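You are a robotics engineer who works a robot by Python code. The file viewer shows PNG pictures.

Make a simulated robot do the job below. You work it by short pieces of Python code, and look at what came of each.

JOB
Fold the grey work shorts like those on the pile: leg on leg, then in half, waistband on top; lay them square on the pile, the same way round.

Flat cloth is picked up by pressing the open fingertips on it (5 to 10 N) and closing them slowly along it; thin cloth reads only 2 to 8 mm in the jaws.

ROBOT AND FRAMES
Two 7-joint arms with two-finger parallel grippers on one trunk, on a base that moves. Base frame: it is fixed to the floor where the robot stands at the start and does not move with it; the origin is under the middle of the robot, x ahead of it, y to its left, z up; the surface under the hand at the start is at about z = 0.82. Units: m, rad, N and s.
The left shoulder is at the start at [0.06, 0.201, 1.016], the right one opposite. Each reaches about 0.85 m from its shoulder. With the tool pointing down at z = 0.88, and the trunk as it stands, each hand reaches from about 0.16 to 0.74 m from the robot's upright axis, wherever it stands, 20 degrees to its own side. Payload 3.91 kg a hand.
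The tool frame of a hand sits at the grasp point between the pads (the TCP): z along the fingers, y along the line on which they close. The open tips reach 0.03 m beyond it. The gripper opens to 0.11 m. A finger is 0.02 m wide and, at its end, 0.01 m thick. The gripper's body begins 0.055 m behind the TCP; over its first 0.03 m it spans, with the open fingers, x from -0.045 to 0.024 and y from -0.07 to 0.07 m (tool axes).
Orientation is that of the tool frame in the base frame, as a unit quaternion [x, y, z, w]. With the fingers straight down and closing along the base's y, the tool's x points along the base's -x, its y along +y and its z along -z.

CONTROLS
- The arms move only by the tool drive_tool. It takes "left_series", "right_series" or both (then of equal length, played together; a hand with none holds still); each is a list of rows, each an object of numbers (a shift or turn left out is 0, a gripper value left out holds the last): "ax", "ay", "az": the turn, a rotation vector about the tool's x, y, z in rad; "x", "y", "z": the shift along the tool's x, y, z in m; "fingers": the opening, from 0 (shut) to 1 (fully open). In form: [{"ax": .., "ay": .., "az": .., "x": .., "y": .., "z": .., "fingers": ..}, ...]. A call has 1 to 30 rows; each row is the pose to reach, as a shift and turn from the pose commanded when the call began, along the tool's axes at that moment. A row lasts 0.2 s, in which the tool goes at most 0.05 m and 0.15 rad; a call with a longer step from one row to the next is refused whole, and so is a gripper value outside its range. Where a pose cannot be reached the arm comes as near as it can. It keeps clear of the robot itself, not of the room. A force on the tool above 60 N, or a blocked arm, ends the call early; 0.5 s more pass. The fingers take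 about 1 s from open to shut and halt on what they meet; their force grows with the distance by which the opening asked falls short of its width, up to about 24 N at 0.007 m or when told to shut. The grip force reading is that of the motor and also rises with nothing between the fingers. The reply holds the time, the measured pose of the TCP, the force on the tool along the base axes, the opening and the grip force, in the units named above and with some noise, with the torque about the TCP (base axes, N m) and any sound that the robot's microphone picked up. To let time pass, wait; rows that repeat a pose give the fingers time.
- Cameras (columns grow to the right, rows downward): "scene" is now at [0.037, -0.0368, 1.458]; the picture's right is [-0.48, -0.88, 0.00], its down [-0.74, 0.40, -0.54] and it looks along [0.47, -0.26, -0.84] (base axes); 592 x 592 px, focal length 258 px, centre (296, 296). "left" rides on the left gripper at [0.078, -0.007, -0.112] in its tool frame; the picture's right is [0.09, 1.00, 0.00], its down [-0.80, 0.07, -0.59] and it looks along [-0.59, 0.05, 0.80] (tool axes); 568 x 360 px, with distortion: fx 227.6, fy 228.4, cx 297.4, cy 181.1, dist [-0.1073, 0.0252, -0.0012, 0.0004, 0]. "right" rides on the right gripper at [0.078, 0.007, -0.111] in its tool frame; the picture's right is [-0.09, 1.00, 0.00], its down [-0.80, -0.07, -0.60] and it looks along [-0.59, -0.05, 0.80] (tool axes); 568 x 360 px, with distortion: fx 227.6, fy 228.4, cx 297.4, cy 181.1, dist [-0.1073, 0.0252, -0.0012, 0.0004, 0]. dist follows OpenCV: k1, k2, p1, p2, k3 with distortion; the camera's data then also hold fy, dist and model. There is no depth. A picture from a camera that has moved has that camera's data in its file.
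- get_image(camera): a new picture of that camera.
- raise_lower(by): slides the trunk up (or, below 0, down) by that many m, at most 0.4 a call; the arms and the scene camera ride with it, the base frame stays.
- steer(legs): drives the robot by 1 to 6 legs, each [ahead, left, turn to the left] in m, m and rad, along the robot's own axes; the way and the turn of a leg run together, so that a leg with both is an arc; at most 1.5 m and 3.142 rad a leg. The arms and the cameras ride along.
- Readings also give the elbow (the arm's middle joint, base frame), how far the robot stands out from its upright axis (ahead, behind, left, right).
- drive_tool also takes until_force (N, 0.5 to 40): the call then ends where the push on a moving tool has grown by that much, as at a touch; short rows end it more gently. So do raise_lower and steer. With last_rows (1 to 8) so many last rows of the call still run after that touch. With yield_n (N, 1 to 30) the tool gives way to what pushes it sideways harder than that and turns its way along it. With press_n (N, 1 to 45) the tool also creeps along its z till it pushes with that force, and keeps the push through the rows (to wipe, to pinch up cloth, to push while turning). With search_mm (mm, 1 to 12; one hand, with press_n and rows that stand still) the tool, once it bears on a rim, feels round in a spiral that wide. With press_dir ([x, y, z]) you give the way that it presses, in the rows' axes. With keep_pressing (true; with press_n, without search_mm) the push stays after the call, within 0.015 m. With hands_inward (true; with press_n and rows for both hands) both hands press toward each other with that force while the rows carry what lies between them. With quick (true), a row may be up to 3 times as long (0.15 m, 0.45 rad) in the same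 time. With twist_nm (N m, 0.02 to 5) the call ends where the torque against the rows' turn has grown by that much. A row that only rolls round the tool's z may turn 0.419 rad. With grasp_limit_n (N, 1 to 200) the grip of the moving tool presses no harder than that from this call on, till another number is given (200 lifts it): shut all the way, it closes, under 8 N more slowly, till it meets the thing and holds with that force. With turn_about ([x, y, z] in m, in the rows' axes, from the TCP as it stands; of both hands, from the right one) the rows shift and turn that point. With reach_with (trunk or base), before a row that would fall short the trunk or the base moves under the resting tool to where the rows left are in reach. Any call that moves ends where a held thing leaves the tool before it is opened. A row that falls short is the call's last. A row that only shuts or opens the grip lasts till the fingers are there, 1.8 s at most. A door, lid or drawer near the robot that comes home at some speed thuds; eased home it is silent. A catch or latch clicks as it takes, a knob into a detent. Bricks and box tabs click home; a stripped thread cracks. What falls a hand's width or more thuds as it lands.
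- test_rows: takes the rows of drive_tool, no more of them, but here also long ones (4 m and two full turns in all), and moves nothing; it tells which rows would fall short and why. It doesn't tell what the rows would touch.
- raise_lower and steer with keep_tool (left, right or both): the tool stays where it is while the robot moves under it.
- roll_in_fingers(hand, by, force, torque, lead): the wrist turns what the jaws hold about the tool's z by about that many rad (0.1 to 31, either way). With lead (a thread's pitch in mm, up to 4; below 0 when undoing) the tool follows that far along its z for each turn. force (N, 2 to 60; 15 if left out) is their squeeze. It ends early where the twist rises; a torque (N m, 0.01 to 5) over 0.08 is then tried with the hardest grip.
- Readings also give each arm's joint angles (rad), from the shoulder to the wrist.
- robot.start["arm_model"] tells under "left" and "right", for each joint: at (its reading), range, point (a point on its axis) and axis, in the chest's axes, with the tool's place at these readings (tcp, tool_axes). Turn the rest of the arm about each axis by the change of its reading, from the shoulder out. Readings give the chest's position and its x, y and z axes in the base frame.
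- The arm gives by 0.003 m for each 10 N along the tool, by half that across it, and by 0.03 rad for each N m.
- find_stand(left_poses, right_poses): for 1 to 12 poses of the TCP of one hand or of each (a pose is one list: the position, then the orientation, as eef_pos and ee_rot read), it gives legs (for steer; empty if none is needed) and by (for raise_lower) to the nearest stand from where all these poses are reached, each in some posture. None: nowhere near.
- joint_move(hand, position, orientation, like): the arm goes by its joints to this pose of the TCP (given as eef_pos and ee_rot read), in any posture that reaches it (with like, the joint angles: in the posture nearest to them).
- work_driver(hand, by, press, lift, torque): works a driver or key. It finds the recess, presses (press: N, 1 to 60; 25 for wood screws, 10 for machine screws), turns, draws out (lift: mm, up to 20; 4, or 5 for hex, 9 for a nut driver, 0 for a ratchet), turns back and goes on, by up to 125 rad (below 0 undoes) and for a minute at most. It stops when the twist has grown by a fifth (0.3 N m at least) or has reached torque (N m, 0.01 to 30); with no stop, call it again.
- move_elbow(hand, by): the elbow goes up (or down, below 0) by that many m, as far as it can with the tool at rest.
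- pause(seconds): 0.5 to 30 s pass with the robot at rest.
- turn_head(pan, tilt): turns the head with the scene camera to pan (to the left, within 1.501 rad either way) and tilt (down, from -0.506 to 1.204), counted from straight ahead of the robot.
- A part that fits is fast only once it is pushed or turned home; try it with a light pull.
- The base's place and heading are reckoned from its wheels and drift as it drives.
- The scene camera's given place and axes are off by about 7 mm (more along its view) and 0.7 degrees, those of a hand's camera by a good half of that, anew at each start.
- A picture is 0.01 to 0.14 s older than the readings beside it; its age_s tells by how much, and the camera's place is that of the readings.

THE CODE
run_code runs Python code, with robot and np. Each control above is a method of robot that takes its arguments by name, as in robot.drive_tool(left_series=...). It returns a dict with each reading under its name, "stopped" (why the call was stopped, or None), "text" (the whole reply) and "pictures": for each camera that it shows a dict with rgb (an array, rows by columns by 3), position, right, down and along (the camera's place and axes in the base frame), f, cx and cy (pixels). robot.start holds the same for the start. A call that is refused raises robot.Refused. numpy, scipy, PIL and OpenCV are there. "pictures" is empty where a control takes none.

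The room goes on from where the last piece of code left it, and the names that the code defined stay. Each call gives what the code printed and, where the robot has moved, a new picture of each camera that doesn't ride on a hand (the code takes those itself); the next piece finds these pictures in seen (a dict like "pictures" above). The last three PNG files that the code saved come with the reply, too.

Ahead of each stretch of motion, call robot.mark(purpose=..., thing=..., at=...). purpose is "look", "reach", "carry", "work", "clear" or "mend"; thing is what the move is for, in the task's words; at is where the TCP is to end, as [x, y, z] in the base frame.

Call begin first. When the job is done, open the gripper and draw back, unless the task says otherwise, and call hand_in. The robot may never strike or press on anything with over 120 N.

Request:
begin()

```text
The code runs in /workdir/runs/start0.
t: 0.0
left_eef_pos: [0.4456, 0.0098, 1.058]
left_ee_rot: [0.0, 1.0, 0.0, 0.0]
left_contact_force: [0.0, 0.0, 0.0]
left_ft_torque: [0.0, 0.0, 0.0]
left_finger_gap: 0.1102
left_gripper_force: 0.1
left_joint angles: [-0.654, 0.555, -0.077, 1.412, -0.255, 1.379, 0.658]
left_elbow: [0.201, 0.198, 1.323]
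right_eef_pos: [0.3599, -0.3668, 1.0752]
right_ee_rot: [0.0, 1.0, 0.001, -0.001]
right_contact_force: [0.0, 0.0, 0.0]
right_ft_torque: [0.0, 0.0, 0.0]
right_finger_gap: 0.1102
right_gripper_force: 0.1
right_joint angles: [0.15, -0.016, -0.059, 1.691, -0.347, 1.401, -0.162]
right_elbow: [0.055, -0.317, 1.334]
trunk travel left (down, up): [-0.46, 0.13]
robot x, y, heading: [0.0014, 0.001, -0.003]
stands out: [0.5, 0.29, 0.3, 0.44]
chest position: [0.0015, -0.0008, 1.0157]
chest axes: [[1.0, 0.0, -0.0014], [0.0, 1.0, 0.0008], [0.0014, -0.0008, 1.0]]
head pan, tilt: [-0.501, 1.0]
at 0 s; pictures: scene
```

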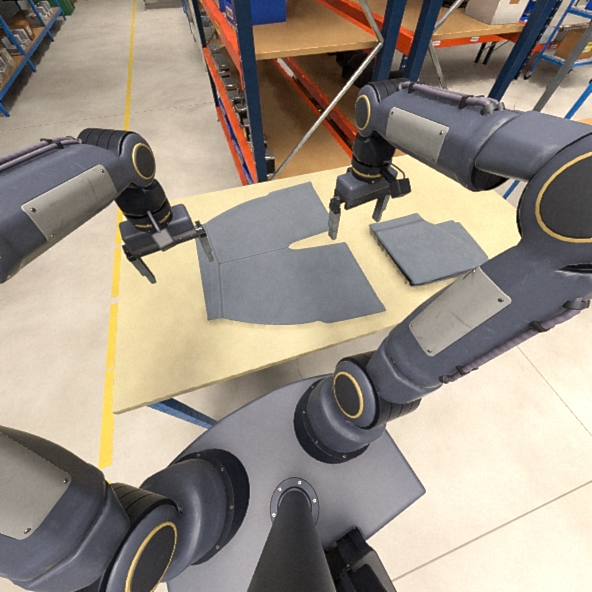

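```python
import numpy as np, cv2
from PIL import Image
print(robot.start.keys())
def save(p,name,scale=1,crop=None):
    im=Image.fromarray(p['rgb'])
    if crop: im=im.crop(crop)
    if scale!=1: im=im.resize((int(im.width*scale),int(im.height*scale)),Image.LANCZOS)
    im.save(name)
P={}
for c in ['scene','left','right']:
    r=robot.get_image(camera=c)
    P[c]=r['pictures'][c]
    print(c,{k:v for k,v in P[c].items() if k!='rgb'})
save(P['scene'],'s.png',3,(160,130,540,370))
save(P['left'],'l.png',2)
save(P['right'],'r.png',2)
print(robot.start['arm_model'])
```

```text
dict_keys(['stopped', 'text', 't', 'left_eef_pos', 'left_ee_rot', 'left_contact_force', 'left_ft_torque', 'left_finger_gap', 'left_gripper_force', 'left_joint angles', 'left_elbow', 'right_eef_pos', 'right_ee_rot', 'right_contact_force', 'right_ft_torque', 'right_finger_gap', 'right_gripper_force', 'right_joint angles', 'right_elbow', 'trunk travel left (down, up)', 'robot x, y, heading', 'stands out', 'chest position', 'chest axes', 'head pan, tilt', 'pictures', 'arm_model'])
scene {'position': array([ 0.037 , -0.0368,  1.458 ]), 'right': array([-0.4803, -0.8771,  0.    ]), 'down': array([-0.739 ,  0.4048, -0.5385]), 'along': array([ 0.4723, -0.2587, -0.8426]), 'f': 258.0, 'cx': 296.0, 'cy': 296.0, 'age_s': 0.02}
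left {'position': array([0.367 , 0.0036, 1.1695]), 'right': array([-8.94e-02,  9.96e-01, -4.00e-04]), 'down': array([0.8009, 0.0721, 0.5945]), 'along': array([ 0.5922,  0.0528, -0.8041]), 'f': 227.6, 'cx': 297.4, 'cy': 181.1, 'fy': 228.4, 'dist': array([-0.1073,  0.0252, -0.0012,  0.0004,  0.    ]), 'model': 'radial', 'age_s': 0.018}
right {'position': array([ 0.2822, -0.3597,  1.1872]), 'right': array([0.0863, 0.9962, 0.0011]), 'down': array([ 0.8015, -0.07  ,  0.5939]), 'along': array([ 0.5918, -0.0503, -0.8046]), 'f': 227.6, 'cx': 297.4, 'cy': 181.1, 'fy': 228.4, 'dist': array([-0.1073,  0.0252, -0.0012,  0.0004,  0.    ]), 'model': 'radial', 'age_s': 0.031}
{'left': {'at': [-0.65363, 0.55484, -0.07749, 1.41145, -0.25412, 1.37846, 0.65781], 'range': [[-2.25147, 2.25147], [-1.46608, 2.05949], [-2.56563, 2.56563], [0.03491, 2.6529], [-2.86234, 2.86234], [-2.00713, 2.00713], [-3.00197, 3.00197]], 'point': [[0.0588, 0.1469, -0.151], [0.0585, 0.2022, 0.0001], [0.1008, 0.2013, 0.0923], [0.1994, 0.1993, 0.3074], [0.2771, 0.1393, 0.2886], [0.442, 0.0119, 0.2488], [0.4422, 0.0118, 0.1788]], 'axis': [[-0.0014, 0.3437, 0.9391], [0.6085, 0.7455, -0.2719], [-0.4169, 0.0087, -0.9089], [0.5544, 0.7948, -0.2467], [-0.7773, 0.6005, 0.1877], [0.6114, 0.7914, 0.0002], [-0.0029, 0.002, 1.0]], 'slides': [False, False, False, False, False, False, False], 'tcp': [0.4426, 0.0115, 0.0438], 'tool_axes': [[-1.0, 0.0, -0.0029], [0.0, 1.0, -0.002], [0.0029, -0.002, -1.0]]}, 'right': {'at': [0.1501, -0.01606, -0.05899, 1.69035, -0.34784, 1.40167, -0.16162], 'range': [[-2.25147, 2.25147], [-1.46608, 2.05949], [-2.56563, 2.56563], [0.03491, 2.6529], [-2.86234, 2.86234], [-2.00713, 2.00713], [-3.00197, 3.00197]], 'point': [[0.0588, -0.1455, -0.1508], [0.0585, -0.2006, 0.0005], [0.0568, -0.2351, 0.0958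], [0.0527, -0.3155, 0.3183], [0.1499, -0.3313, 0.3017], [0.3564, -0.3649, 0.2664], [0.3565, -0.365, 0.1964]], 'axis': [[0.0014, 0.3421, -0.9397], [0.149, 0.9291, 0.3385], [-0.0172, -0.3398, 0.9403], [0.2071, 0.9189, 0.3359], [0.9733, -0.1585, -0.1664], [0.1607, 0.987, -0.0002], [0.002, -0.0005, -1.0]], 'slides': [False, False, False, False, False, False, False], 'tcp': [0.3568, -0.365, 0.0614], 'tool_axes': [[-1.0, -0.0002, -0.002], [-0.0002, 1.0, -0.0005], [0.002, -0.0005, -1.0]]}}
at 0 s; pictures: s.png, l.png, r.png
```

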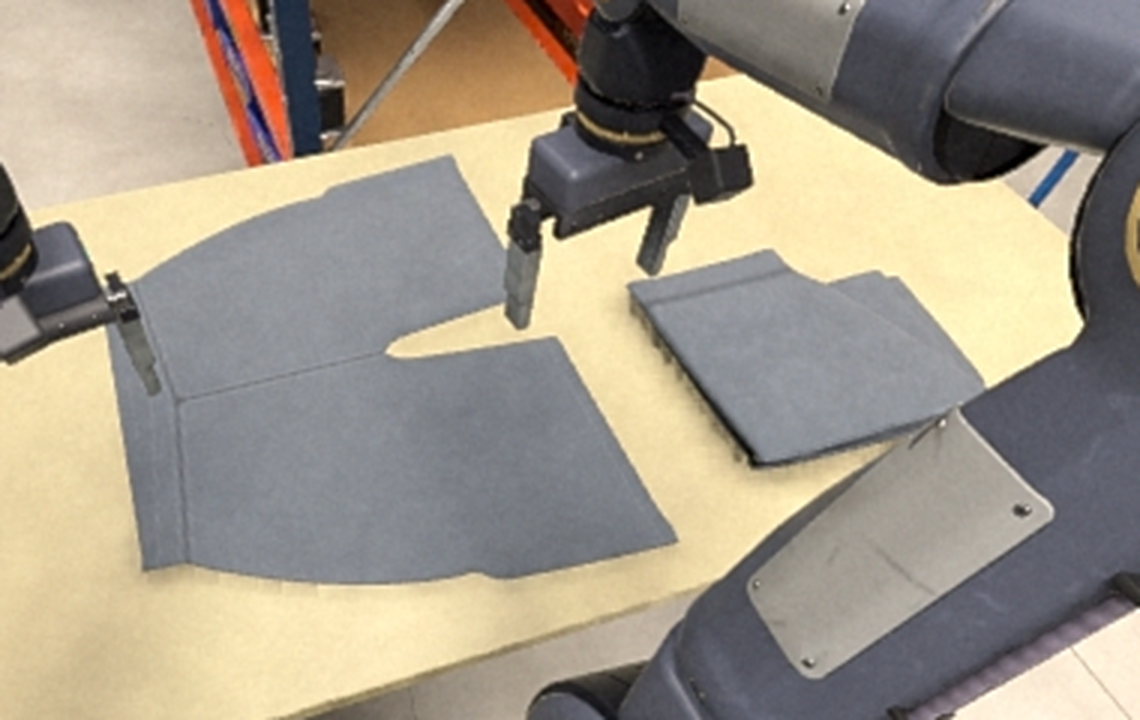

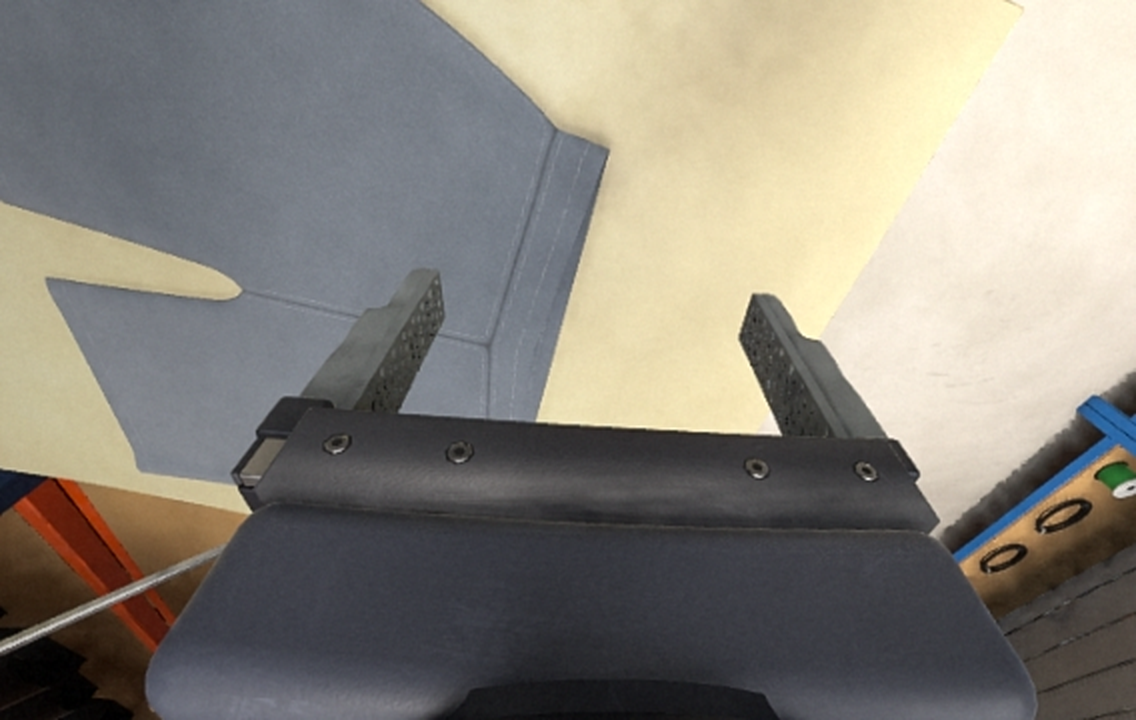

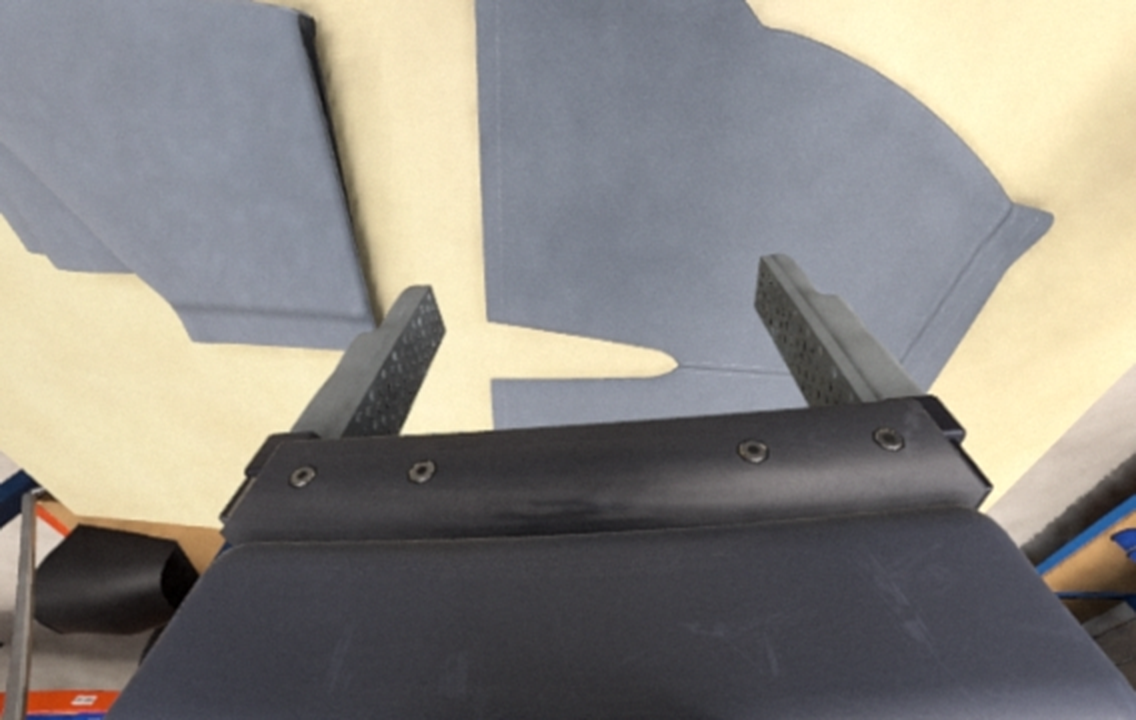

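```python
def proj(p,X):
    X=np.asarray(X,float); d=X-p['position']
    z=d@p['along']; x=(d@p['right'])/z; y=(d@p['down'])/z
    if 'dist' in p:
        k1,k2,p1,p2,k3=p['dist']; r2=x*x+y*y
        f=1+k1*r2+k2*r2**2+k3*r2**3
        x,y=x*f+2*p1*x*y+p2*(r2+2*x*x), y*f+p1*(r2+2*y*y)+2*p2*x*y
    u=p['f']*x+p['cx']; v=p.get('fy',p['f'])*y+p['cy']
    u=np.where(z>0.01,u,-1e4)
    return np.stack([u,v],-1)
def ray(p,u,v):
    if 'dist' in p:
        K=np.array([[p['f'],0,p['cx']],[0,p['fy'],p['cy']],[0,0,1]])
        x,y=cv2.undistortPointsIter(np.array([[[u,v]]],float),K,np.array(p['dist']),None,None,(3,100,1e-9))[0,0]
    else: x=(u-p['cx'])/p['f']; y=(v-p['cy'])/p['f']
    d=x*p['right']+y*p['down']+p['along']
    return d/np.linalg.norm(d)
def bp(p,u,v,z=0.82):
    d=ray(p,u,v); return p['position']+d*(z-p['position'][2])/d[2]
def ortho(p,z=0.82,xr=(0.1,0.85),yr=(-0.85,0.25),res=0.001,grid=0.05,name=None):
    xs=np.arange(xr[1],xr[0],-res); ys=np.arange(yr[1],yr[0],-res)
    X,Y=np.meshgrid(xs,ys,indexing='ij')
    uv=proj(p,np.stack([X,Y,np.full_like(X,z)],-1)).astype(np.float32)
    im=cv2.remap(p['rgb'],uv[...,0],uv[...,1],cv2.INTER_CUBIC)
    if grid:
        ov=im.copy()
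        for x in np.arange(np.ceil(xr[0]/grid)*grid,xr[1],grid):
            r=int(round((xr[1]-x)/res)); cv2.line(ov,(0,r),(im.shape[1],r),(255,0,0),1); cv2.putText(im,f'{x:.2f}',(2,r-2),0,0.4,(255,0,0),1);cv2.putText(ov,f'{x:.2f}',(2,r-2),0,0.4,(255,0,0),1)
        for y in np.arange(np.ceil(yr[0]/grid)*grid,yr[1],grid):
            c=int(round((yr[1]-y)/res)); cv2.line(ov,(c,0),(c,im.shape[0]),(255,0,0),1); cv2.putText(im,f'{y:.2f}',(c+2,12),0,0.35,(255,0,0),1);cv2.putText(ov,f'{y:.2f}',(c+2,12),0,0.35,(255,0,0),1)
        im=cv2.addWeighted(im,0.78,ov,0.22,0)
    if name: Image.fromarray(im).save(name)
    return im
P0=dict(P)
for c in P: ortho(P[c],name=f'o_{c}.png')
```

```text
at 0 s; pictures: o_scene.png, o_left.png, o_right.png
```

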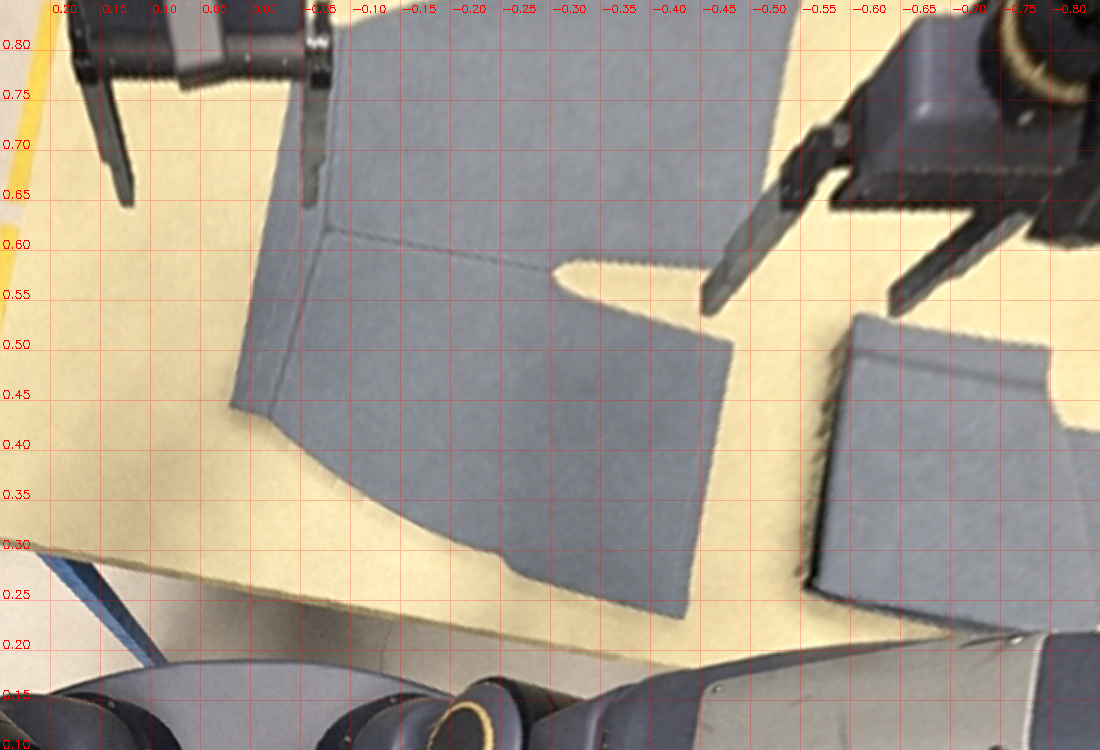

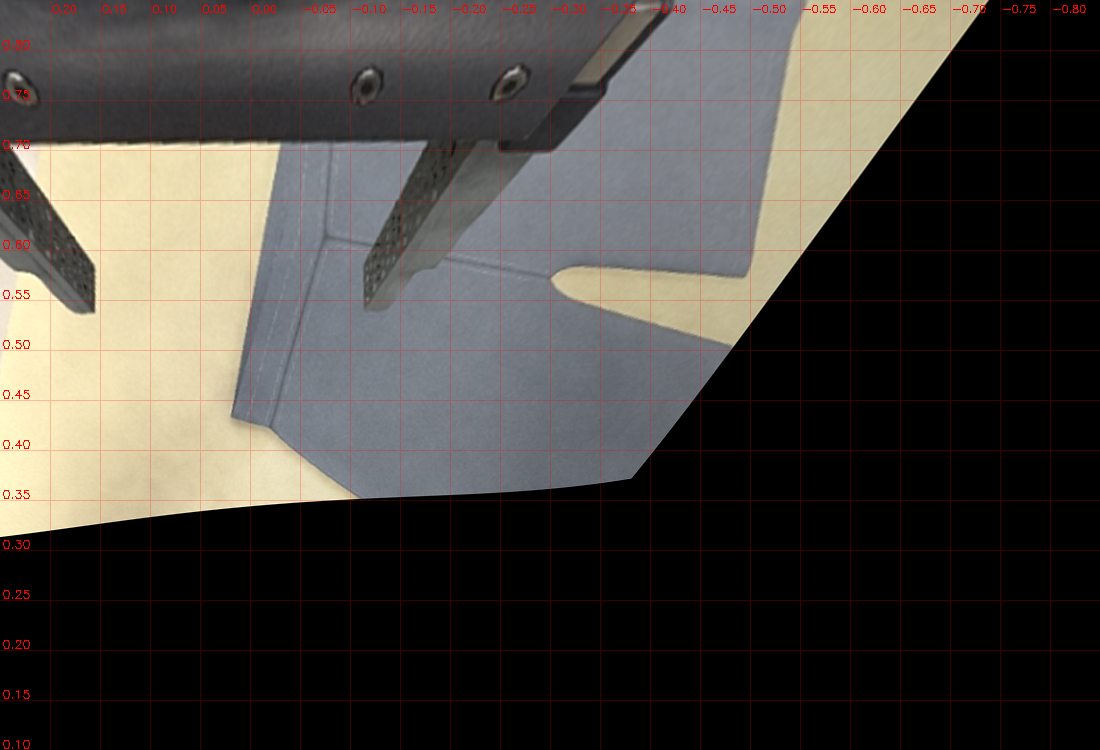

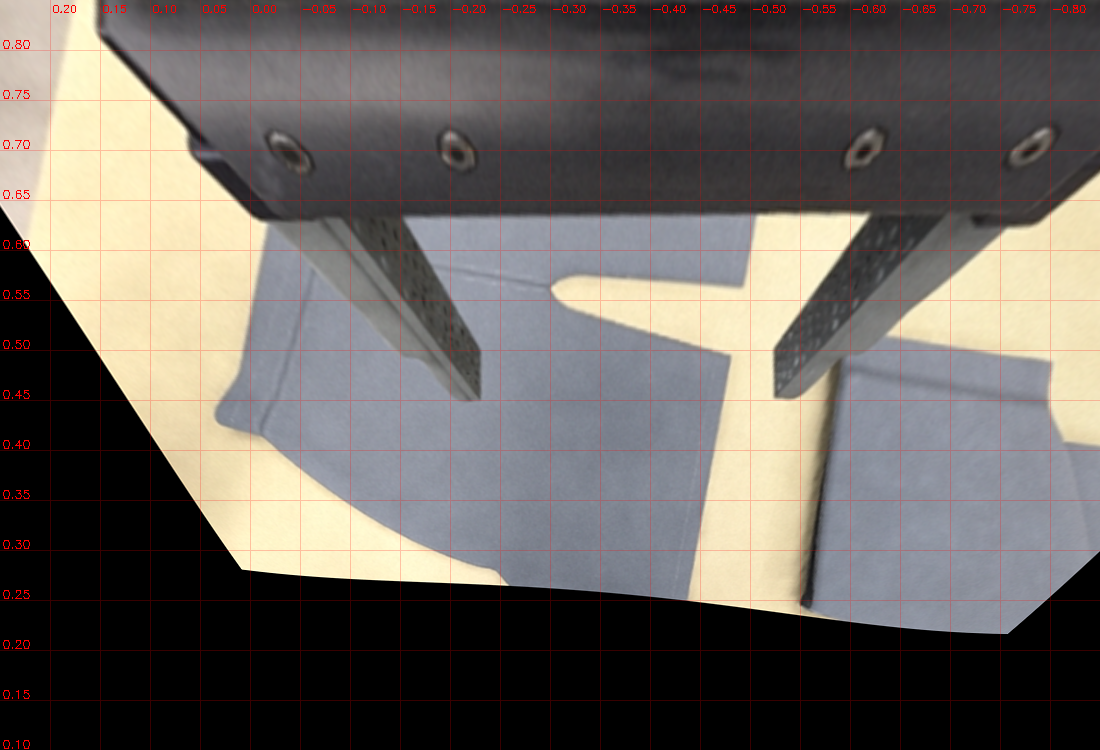

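```python
ortho(P['scene'],xr=(0.05,1.1),yr=(-1.2,0.3),res=0.00125,name='o_scene.png')
save(P['scene'],'s.png',8,(355,195,505,305))
save(P['right'],'r.png',4,(0,0,240,200))
```

```text
at 0 s; pictures: o_scene.png, s.png, r.png
```

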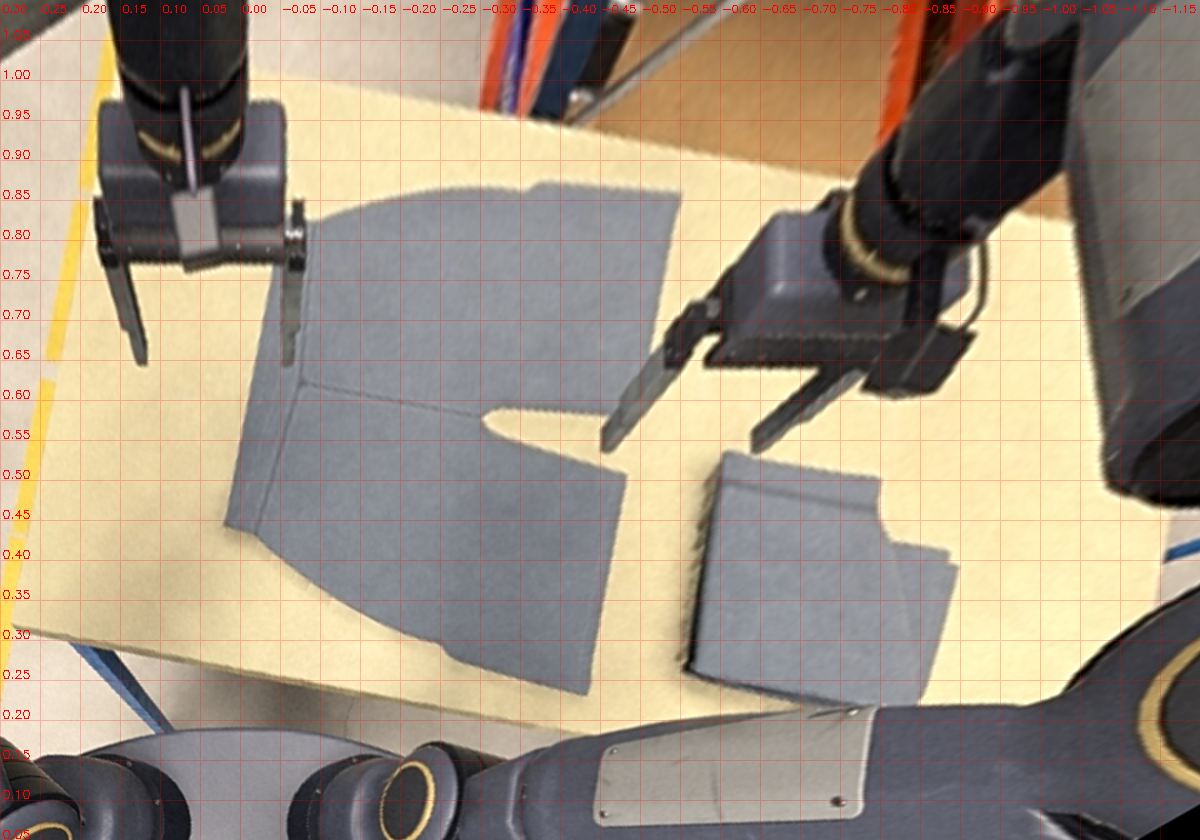

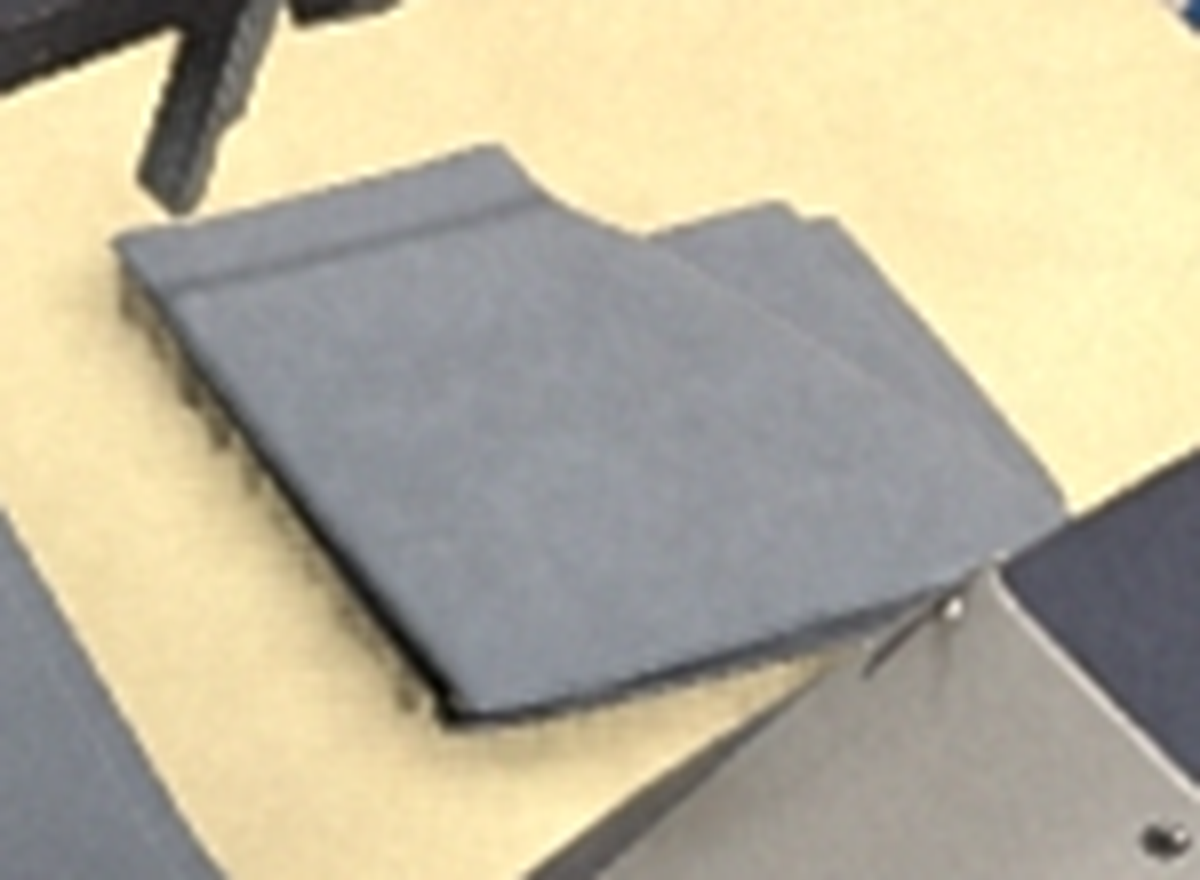

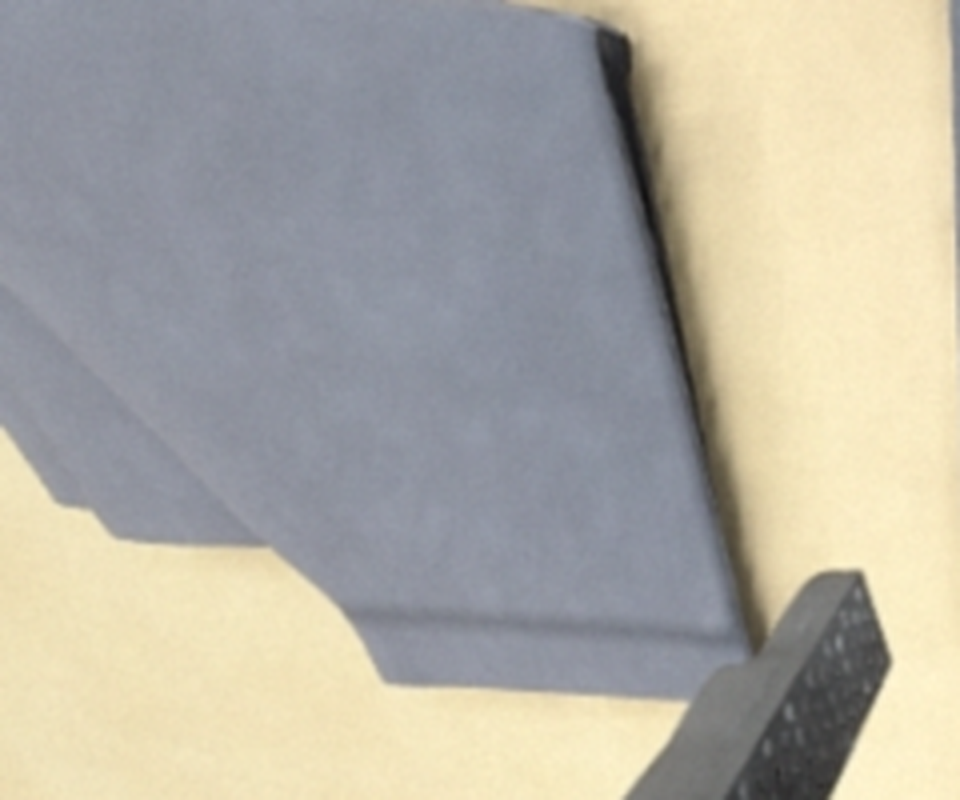

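```python
ortho(P['scene'],z=0.85,xr=(-0.3,0.4),yr=(-0.45,0.45),res=0.001,name='o_scene.png')
save(P['scene'],'s.png',3,(90,320,450,592))
save(P['scene'],'s2.png',5,(185,170,405,340))
```

```text
at 0 s; pictures: o_scene.png, s.png, s2.png
```

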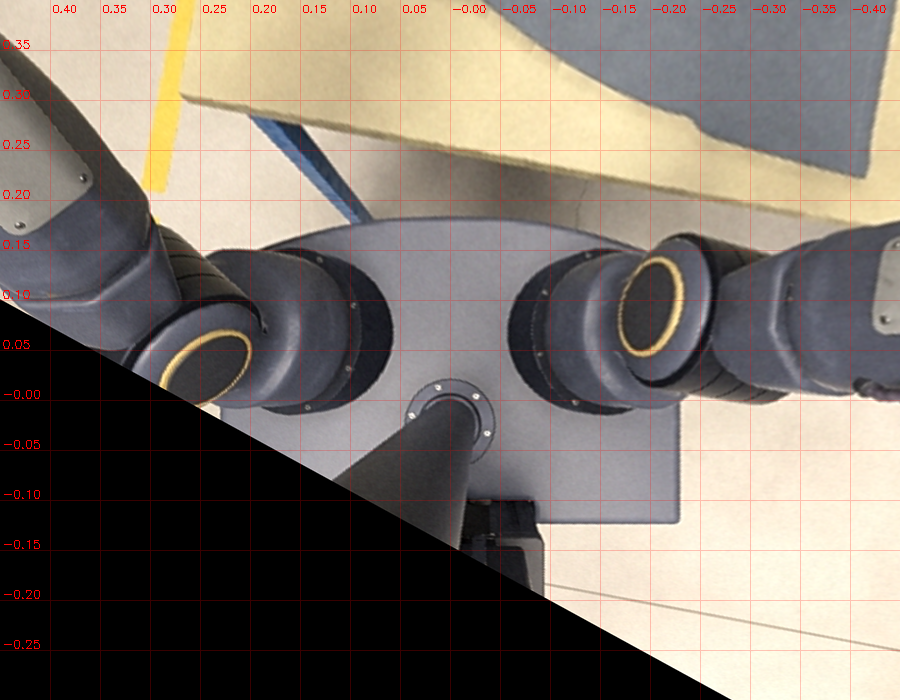

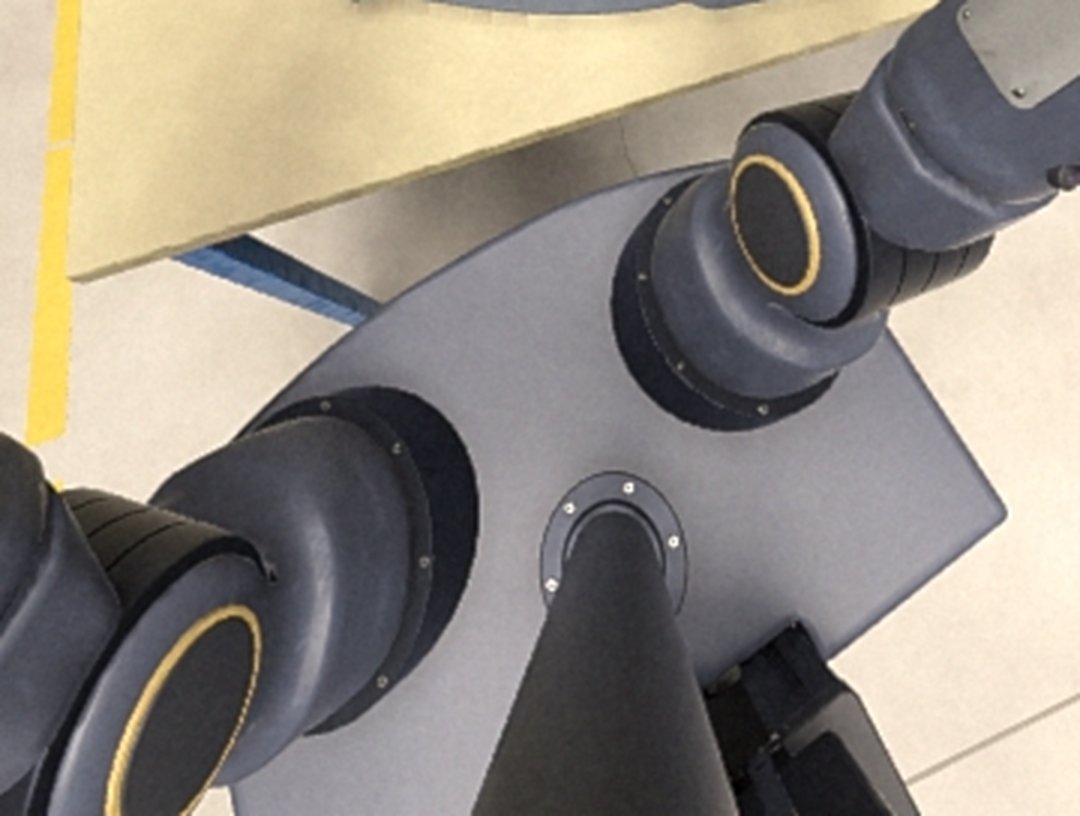

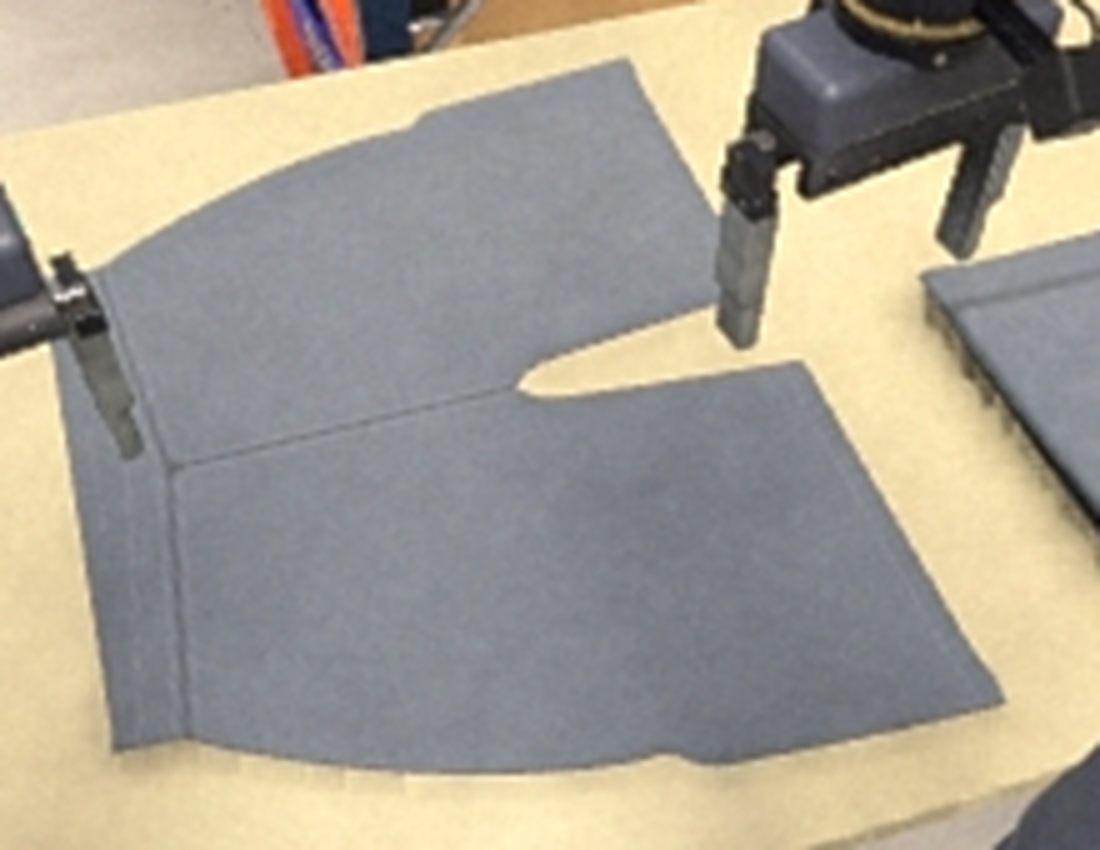

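```python
def avg(c,n=6):
    ps=[robot.get_image(camera=c)['pictures'][c] for _ in range(n)]
    p=dict(ps[-1]); p['rgb']=np.mean([q['rgb'].astype(float) for q in ps],0).round().astype(np.uint8); return p
for c in ['scene','left','right']: P[c]=avg(c)
P0=dict(P)
def enh(p,name,crop,scale,lo=60,hi=200):
    a=np.clip((p['rgb'].astype(float)-lo)/(hi-lo),0,1)*255
    save({'rgb':a.astype(np.uint8)},name,scale,crop)
enh(P['left'],'l.png',(200,30,340,220),6)
enh(P['right'],'r.png',(420,60,560,210),7)
enh(P['scene'],'s.png',(360,200,500,300),8,60,220)
```

```text
at 0 s; pictures: l.png, r.png, s.png
```

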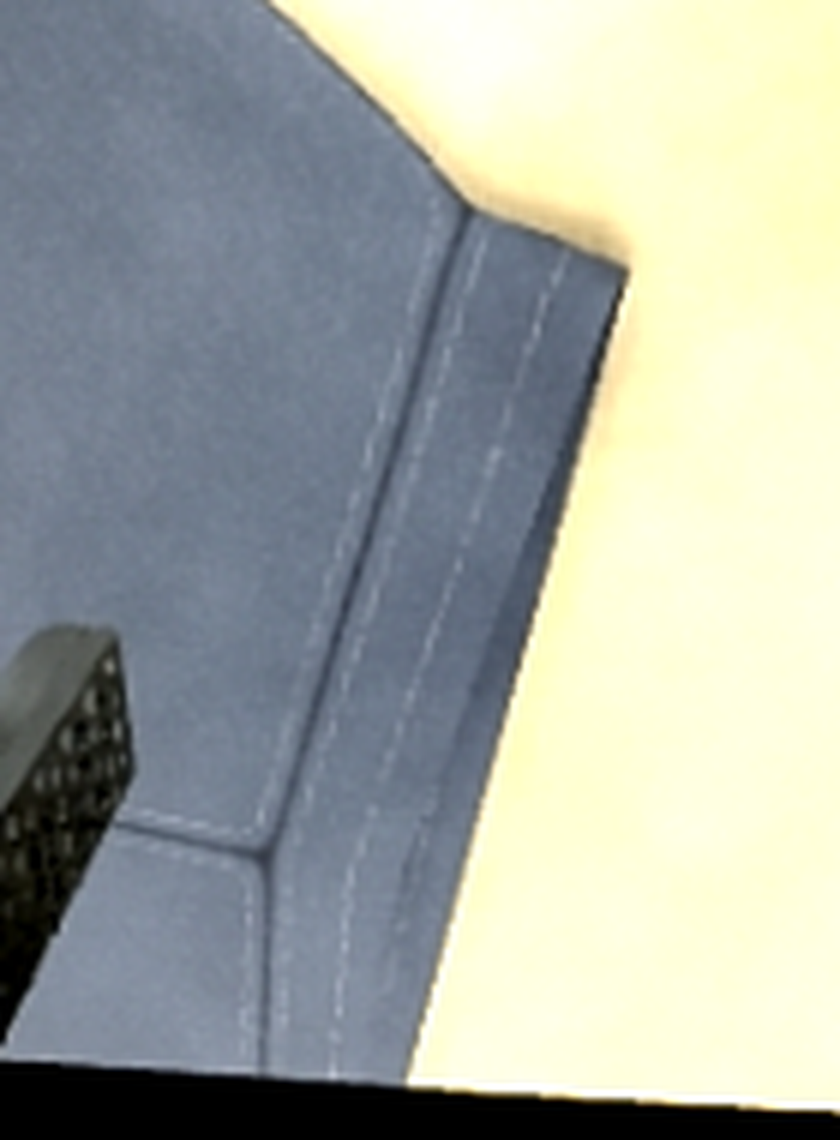

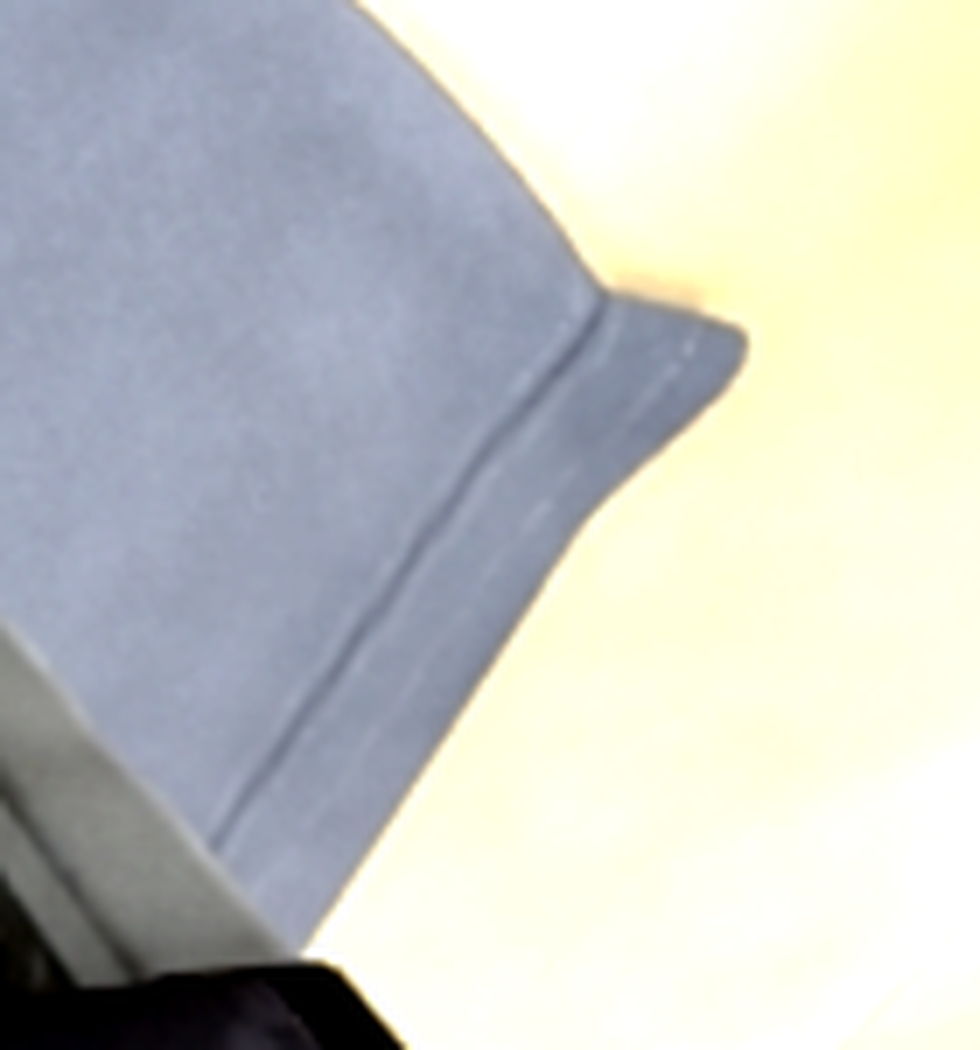

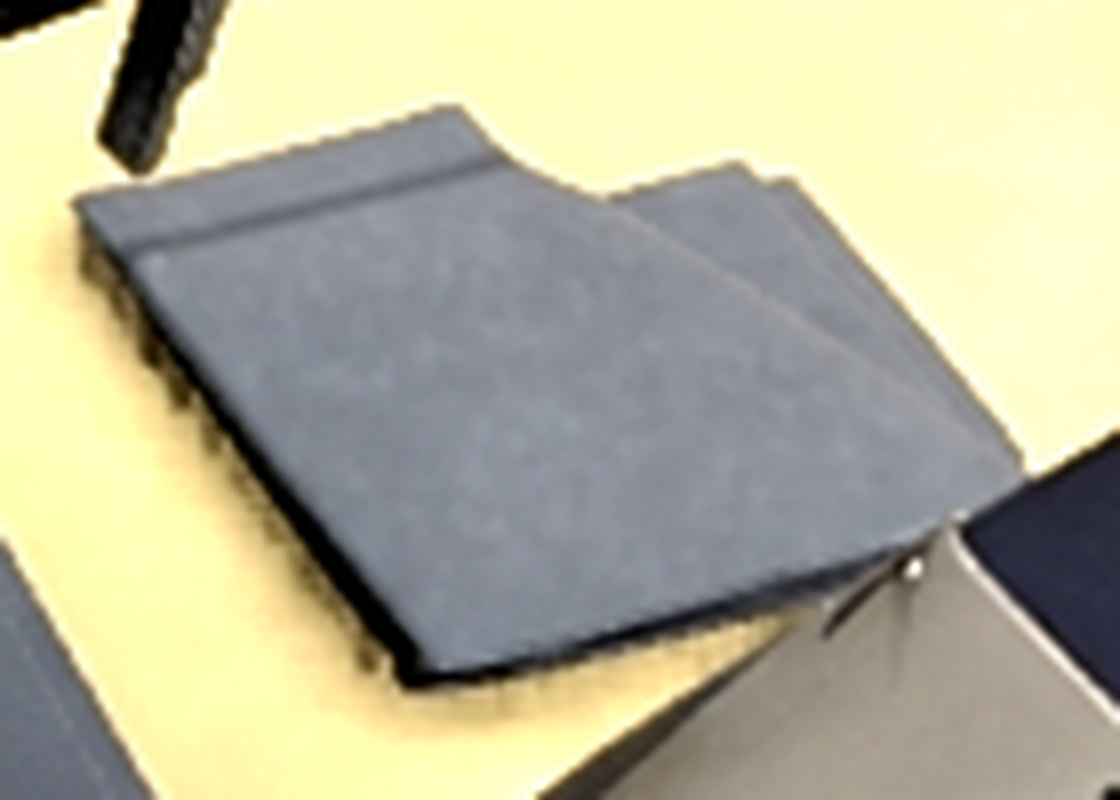

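```python
from scipy.spatial.transform import Rotation as Ro, Slerp
from scipy.optimize import least_squares
AM=robot.start['arm_model']
def fk(h,q):
    m=AM[h]; R=np.eye(3); t=np.zeros(3); pts=[]
    for i in range(7):
        a=np.array(m['axis'][i]); a/=np.linalg.norm(a); p=np.array(m['point'][i])
        pts.append(R@p+t)
        Ri=Ro.from_rotvec(a*(q[i]-m['at'][i])).as_matrix()
        t=t+R@(p-Ri@p); R=R@Ri
    return R@np.array(m['tcp'])+t, R@np.array(m['tool_axes']).T, np.array(pts)
print(fk('left',AM['left']['at'])[:2])
for h in AM:
    pts=np.array(AM[h]['point']); print(np.linalg.norm(pts[3]-pts[1]),np.linalg.norm(pts[5]-pts[3]),np.linalg.norm(np.array(AM[h]['tcp'])-pts[5]))
def tri(obs):
    A=np.zeros((3,3)); b=np.zeros(3)
    for p,u,v in obs:
        d=ray(p,u,v); M=np.eye(3)-np.outer(d,d); A+=M; b+=M@p['position']
    X=np.linalg.solve(A,b)
    return X.round(4),[ (proj(p,X)-[u,v]).round(1) for p,u,v in obs]
S,L,Rr=P0['scene'],P0['left'],P0['right']
def c(x,y,x0,y0,s): return (x/s+x0-0.5,y/s+y0-0.5)
print('Wn',tri([(S,*c(113,752,185,170,5)),(L,*c(628,268,200,30,6)),(Rr,*c(750,335,420,60,7))]))
print('Wn seam',tri([(S,*c(188,737,185,170,5)),(L,*c(470,208,200,30,6)),(Rr,*c(605,293,420,60,7))]))
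print('crotch',tri([(S,*c(518,386,185,170,5)),(L,*c(242,291,0,0,2)),(Rr,*c(679,366,0,0,2))]))
print('V',tri([(S,*c(172,467,185,170,5)),(L,*c(265,856,200,30,6))]))
print('Bn',tri([(S,*c(803,361,185,170,5)),(Rr,*c(487,321,0,0,2))]))
print('Bf',tri([(L,*c(46,277,0,0,2)),(Rr,*c(491,379,0,0,2))]))
print('Af',tri([(S,*c(628,58,185,170,5)),(L,*c(138,470,0,0,2))]))
print('pile waist R',tri([(S,*c(458,102,360,200,8)),(Rr,*c(385,684,0,0,4))]))
print('pile hem1',tri([(S,*c(738,160,360,200,8)),(Rr,*c(115,540,0,0,4))]))
print('pile hem2',tri([(S,*c(795,177,360,200,8)),(Rr,*c(58,503,0,0,4))]))
print('pile near L',tri([(S,*c(432,668,360,200,8)),(Rr,*c(595,25,0,0,4))]))
for n,px in dict(An=(1005,700),Af=(628,58),Bn=(803,361),C=(518,386),V=(172,467),Wfs=(100,272)).items(): print(n,bp(S,*c(*px,185,170,5),0.822).round(4))
print('edge',bp(S,*c(70,278,90,320,3)),bp(S,*c(900,8,90,320,3)))
```

```text
(array([0.4426, 0.0115, 0.0438]), array([[-1.    ,  0.    ,  0.0029],
       [ 0.    ,  1.    , -0.002 ],
       [-0.0029, -0.002 , -1.    ]]))
0.3380747106779802 0.312101714189461 0.2050012682887596
0.3379829729439044 0.31203791436298245 0.20500041463372703
Wn (array([0.4279, 0.0186, 0.837 ]), [array([1. , 1.4]), array([ 0.3, -1.6]), array([-0.1,  3.9])])
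Wn seam (array([ 0.4187, -0.0191,  0.8323]), [array([0.9, 1.8]), array([-0.4, -1.8]), array([0.1, 4.7])])
crotch (array([ 0.5698, -0.2995,  0.8223]), [array([0.2, 1.7]), array([-0.7, -0.8]), array([-0. ,  3.3])])
V (array([ 0.6015, -0.0733,  0.8401]), [array([-0.3,  1. ]), array([-1.4,  1.2])])
Bn (array([ 0.4921, -0.4757,  0.8322]), [array([1., 1.]), array([1.2, 2.3])])
Bf (array([ 0.5706, -0.4952,  0.8161]), [array([ 0.5, -1.9]), array([-0.1,  1.7])])
Af (array([ 0.8416, -0.543 ,  0.8302]), [array([0.2, 0.4]), array([-0.1,  0.7])])
pile waist R (array([ 0.4421, -0.7022,  0.9028]), [array([-0.,  0.]), array([-0.,  0.])])
pile hem1 (array([ 0.3802, -0.8133,  0.874 ]), [array([0., 0.]), array([-0.,  0.])])
pile hem2 (array([ 0.3659, -0.8364,  0.8657]), [array([-0.1,  0.2]), array([-0.4,  0.2])])
pile near L (array([ 0.2473, -0.5319,  0.8664]), [array([ 0.9, -0.2]), array([2.3, 0.9])])
An [ 0.232  -0.4325  0.822 ]
Af [ 0.8549 -0.5505  0.822 ]
Bn [ 0.5048 -0.4823  0.822 ]
C [ 0.5771 -0.3026  0.822 ]
V [ 0.6213 -0.0767  0.822 ]
Wfs [ 0.8173 -0.0926  0.822 ]
edge [0.31955392 0.28439212 0.82      ] [ 0.19577732 -0.41759421  0.82      ]
at 0 s; pictures: none, as the robot has not moved
```

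```python
AX=np.radians(-10.7)
U=np.array([np.cos(AX),np.sin(AX),0]); V=np.array([-np.sin(AX),np.cos(AX),0]); Z=np.array([0,0,1.])
def uv(p): p=np.asarray(p); return np.array([p[:2]@U[:2],p[:2]@V[:2]])
def W(u,v,z): return u*U+v*V+z*Z
for n,p in dict(An=[0.232,-0.4325],Af=[0.8549,-0.5505],Bn=[0.5048,-0.4823],C=[0.5771,-0.3026],V=[0.6213,-0.0767],Wfs=[0.8173,-0.0926],Wn=[0.4279,0.0186]).items(): print(n,uv(p).round(4))
R0=np.diag([-1.,1,-1])
def Rt(yaw,tilt,roll=0):
    # yaw about world z, tilt: fingers point away from the robot (along the yawed x), roll: fingers point to the yawed +y
    return Ro.from_euler('z',yaw).as_matrix()@Ro.from_euler('y',-tilt).as_matrix()@Ro.from_euler('x',roll).as_matrix()@R0
def tcp_from_K(K,R):
    # K: lowest edge of the finger ends
    s=np.sign(-R[2,0]) if abs(R[2,0])>0.02 else 0
    return K-0.03*R[:,2]-0.01*s*R[:,0]
chest=np.array([[0.19,0],[0.187,-0.05],[0.18,-0.1],[0.168,-0.15],[0.155,-0.19],[0.14,-0.23],[0,-0.23]])
chest=np.vstack([chest,chest*[1,-1]])
TN=np.array([np.cos(np.radians(-10)),np.sin(np.radians(-10))]); TE=0.2654
def stand(v0,head,gap):
    Rh=Ro.from_euler('z',head).as_matrix()[:2,:2]
    ext=((chest@Rh.T)@TN).max()
    d=TE-gap-ext
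    u0=(d-v0*(V[:2]@TN))/(U[:2]@TN)
    return W(u0,v0,0)
KL=W(0.803,0.062,0.822); KR=W(0.922,-0.349,0.822)
for head in [-10,-5,0,5,10,15]:
  for v0 in [-0.1,-0.15,-0.2,-0.25]:
    b=stand(v0,np.radians(head),0.025); Rh=Ro.from_euler('z',np.radians(head)).as_matrix()
    out=[]
    for tilt in [30,35,40]:
        R=Rt(AX,np.radians(tilt))
        for h,K,s in [('l',KL,1),('r',KR,-1)]:
            w=tcp_from_K(K,R)-0.205*R[:,2]; sh=b+Rh@np.array([0.0585,0.2014*s,1.016])
            out.append(np.linalg.norm(w-sh))
    print(head,v0,b.round(3)[:2],np.round(out,3))
R=Rt(AX,np.radians(38)); q=Ro.from_matrix(R).as_quat()
print(robot.find_stand(left_poses=[list(tcp_from_K(KL,R))+list(q)],right_poses=[list(tcp_from_K(KR,R))+list(q)]))
```

```text
An [ 0.3083 -0.3819]
Af [ 0.9422 -0.3822]
Bn [ 0.5856 -0.3802]
C [ 0.6232 -0.1902]
V [0.6247 0.04  ]
Wfs [0.8203 0.0608]
Wn [0.417  0.0977]
-10 -0.1 [ 0.032 -0.108] [0.588 0.702 0.57  0.685 0.553 0.668]
-10 -0.15 [ 0.023 -0.157] [0.586 0.7   0.568 0.682 0.551 0.665]
-10 -0.2 [ 0.015 -0.206] [0.589 0.701 0.571 0.684 0.554 0.667]
-10 -0.25 [ 0.006 -0.256] [0.595 0.706 0.577 0.689 0.561 0.672]
-5 -0.1 [ 0.032 -0.108] [0.607 0.686 0.589 0.668 0.572 0.652]
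-5 -0.15 [ 0.023 -0.157] [0.605 0.684 0.587 0.666 0.57  0.649]
-5 -0.2 [ 0.014 -0.206] [0.606 0.684 0.589 0.667 0.572 0.65 ]
-5 -0.25 [ 0.005 -0.255] [0.613 0.689 0.595 0.671 0.578 0.655]
0 -0.1 [ 0.028 -0.107] [0.629 0.674 0.611 0.656 0.594 0.64 ]
0 -0.15 [ 0.019 -0.156] [0.627 0.671 0.609 0.653 0.592 0.636]
0 -0.2 [ 0.01  -0.205] [0.628 0.671 0.61  0.653 0.594 0.637]
0 -0.25 [ 0.002 -0.255] [0.634 0.675 0.616 0.658 0.6   0.641]
5 -0.1 [ 0.021 -0.106] [0.654 0.666 0.636 0.648 0.619 0.631]
5 -0.15 [ 0.013 -0.155] [0.651 0.662 0.633 0.644 0.617 0.627]
5 -0.2 [ 0.004 -0.204] [0.653 0.661 0.635 0.644 0.618 0.627]
5 -0.25 [-0.005 -0.254] [0.658 0.665 0.64  0.647 0.624 0.63 ]
10 -0.1 [ 0.012 -0.104] [0.681 0.661 0.664 0.644 0.647 0.627]
10 -0.15 [ 0.003 -0.153] [0.679 0.657 0.661 0.639 0.645 0.622]
10 -0.2 [-0.005 -0.203] [0.681 0.655 0.663 0.638 0.646 0.621]
10 -0.25 [-0.014 -0.252] [0.686 0.658 0.668 0.64  0.651 0.624]
15 -0.1 [-0.001 -0.102] [0.713 0.662 0.695 0.645 0.678 0.628]
15 -0.15 [-0.01  -0.151] [0.711 0.657 0.693 0.639 0.676 0.622]
15 -0.2 [-0.019 -0.2  ] [0.712 0.655 0.694 0.637 0.678 0.62 ]
15 -0.25 [-0.027 -0.249] [0.717 0.656 0.7   0.639 0.683 0.622]
{'stopped': None, 'text': 'legs: [[0.225, -0.075, 0.0]]\nby: 0.1', 'legs': [[0.225, -0.075, 0.0]], 'by': 0.1, 'pictures': {}}
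at 0 s; pictures: scene
```

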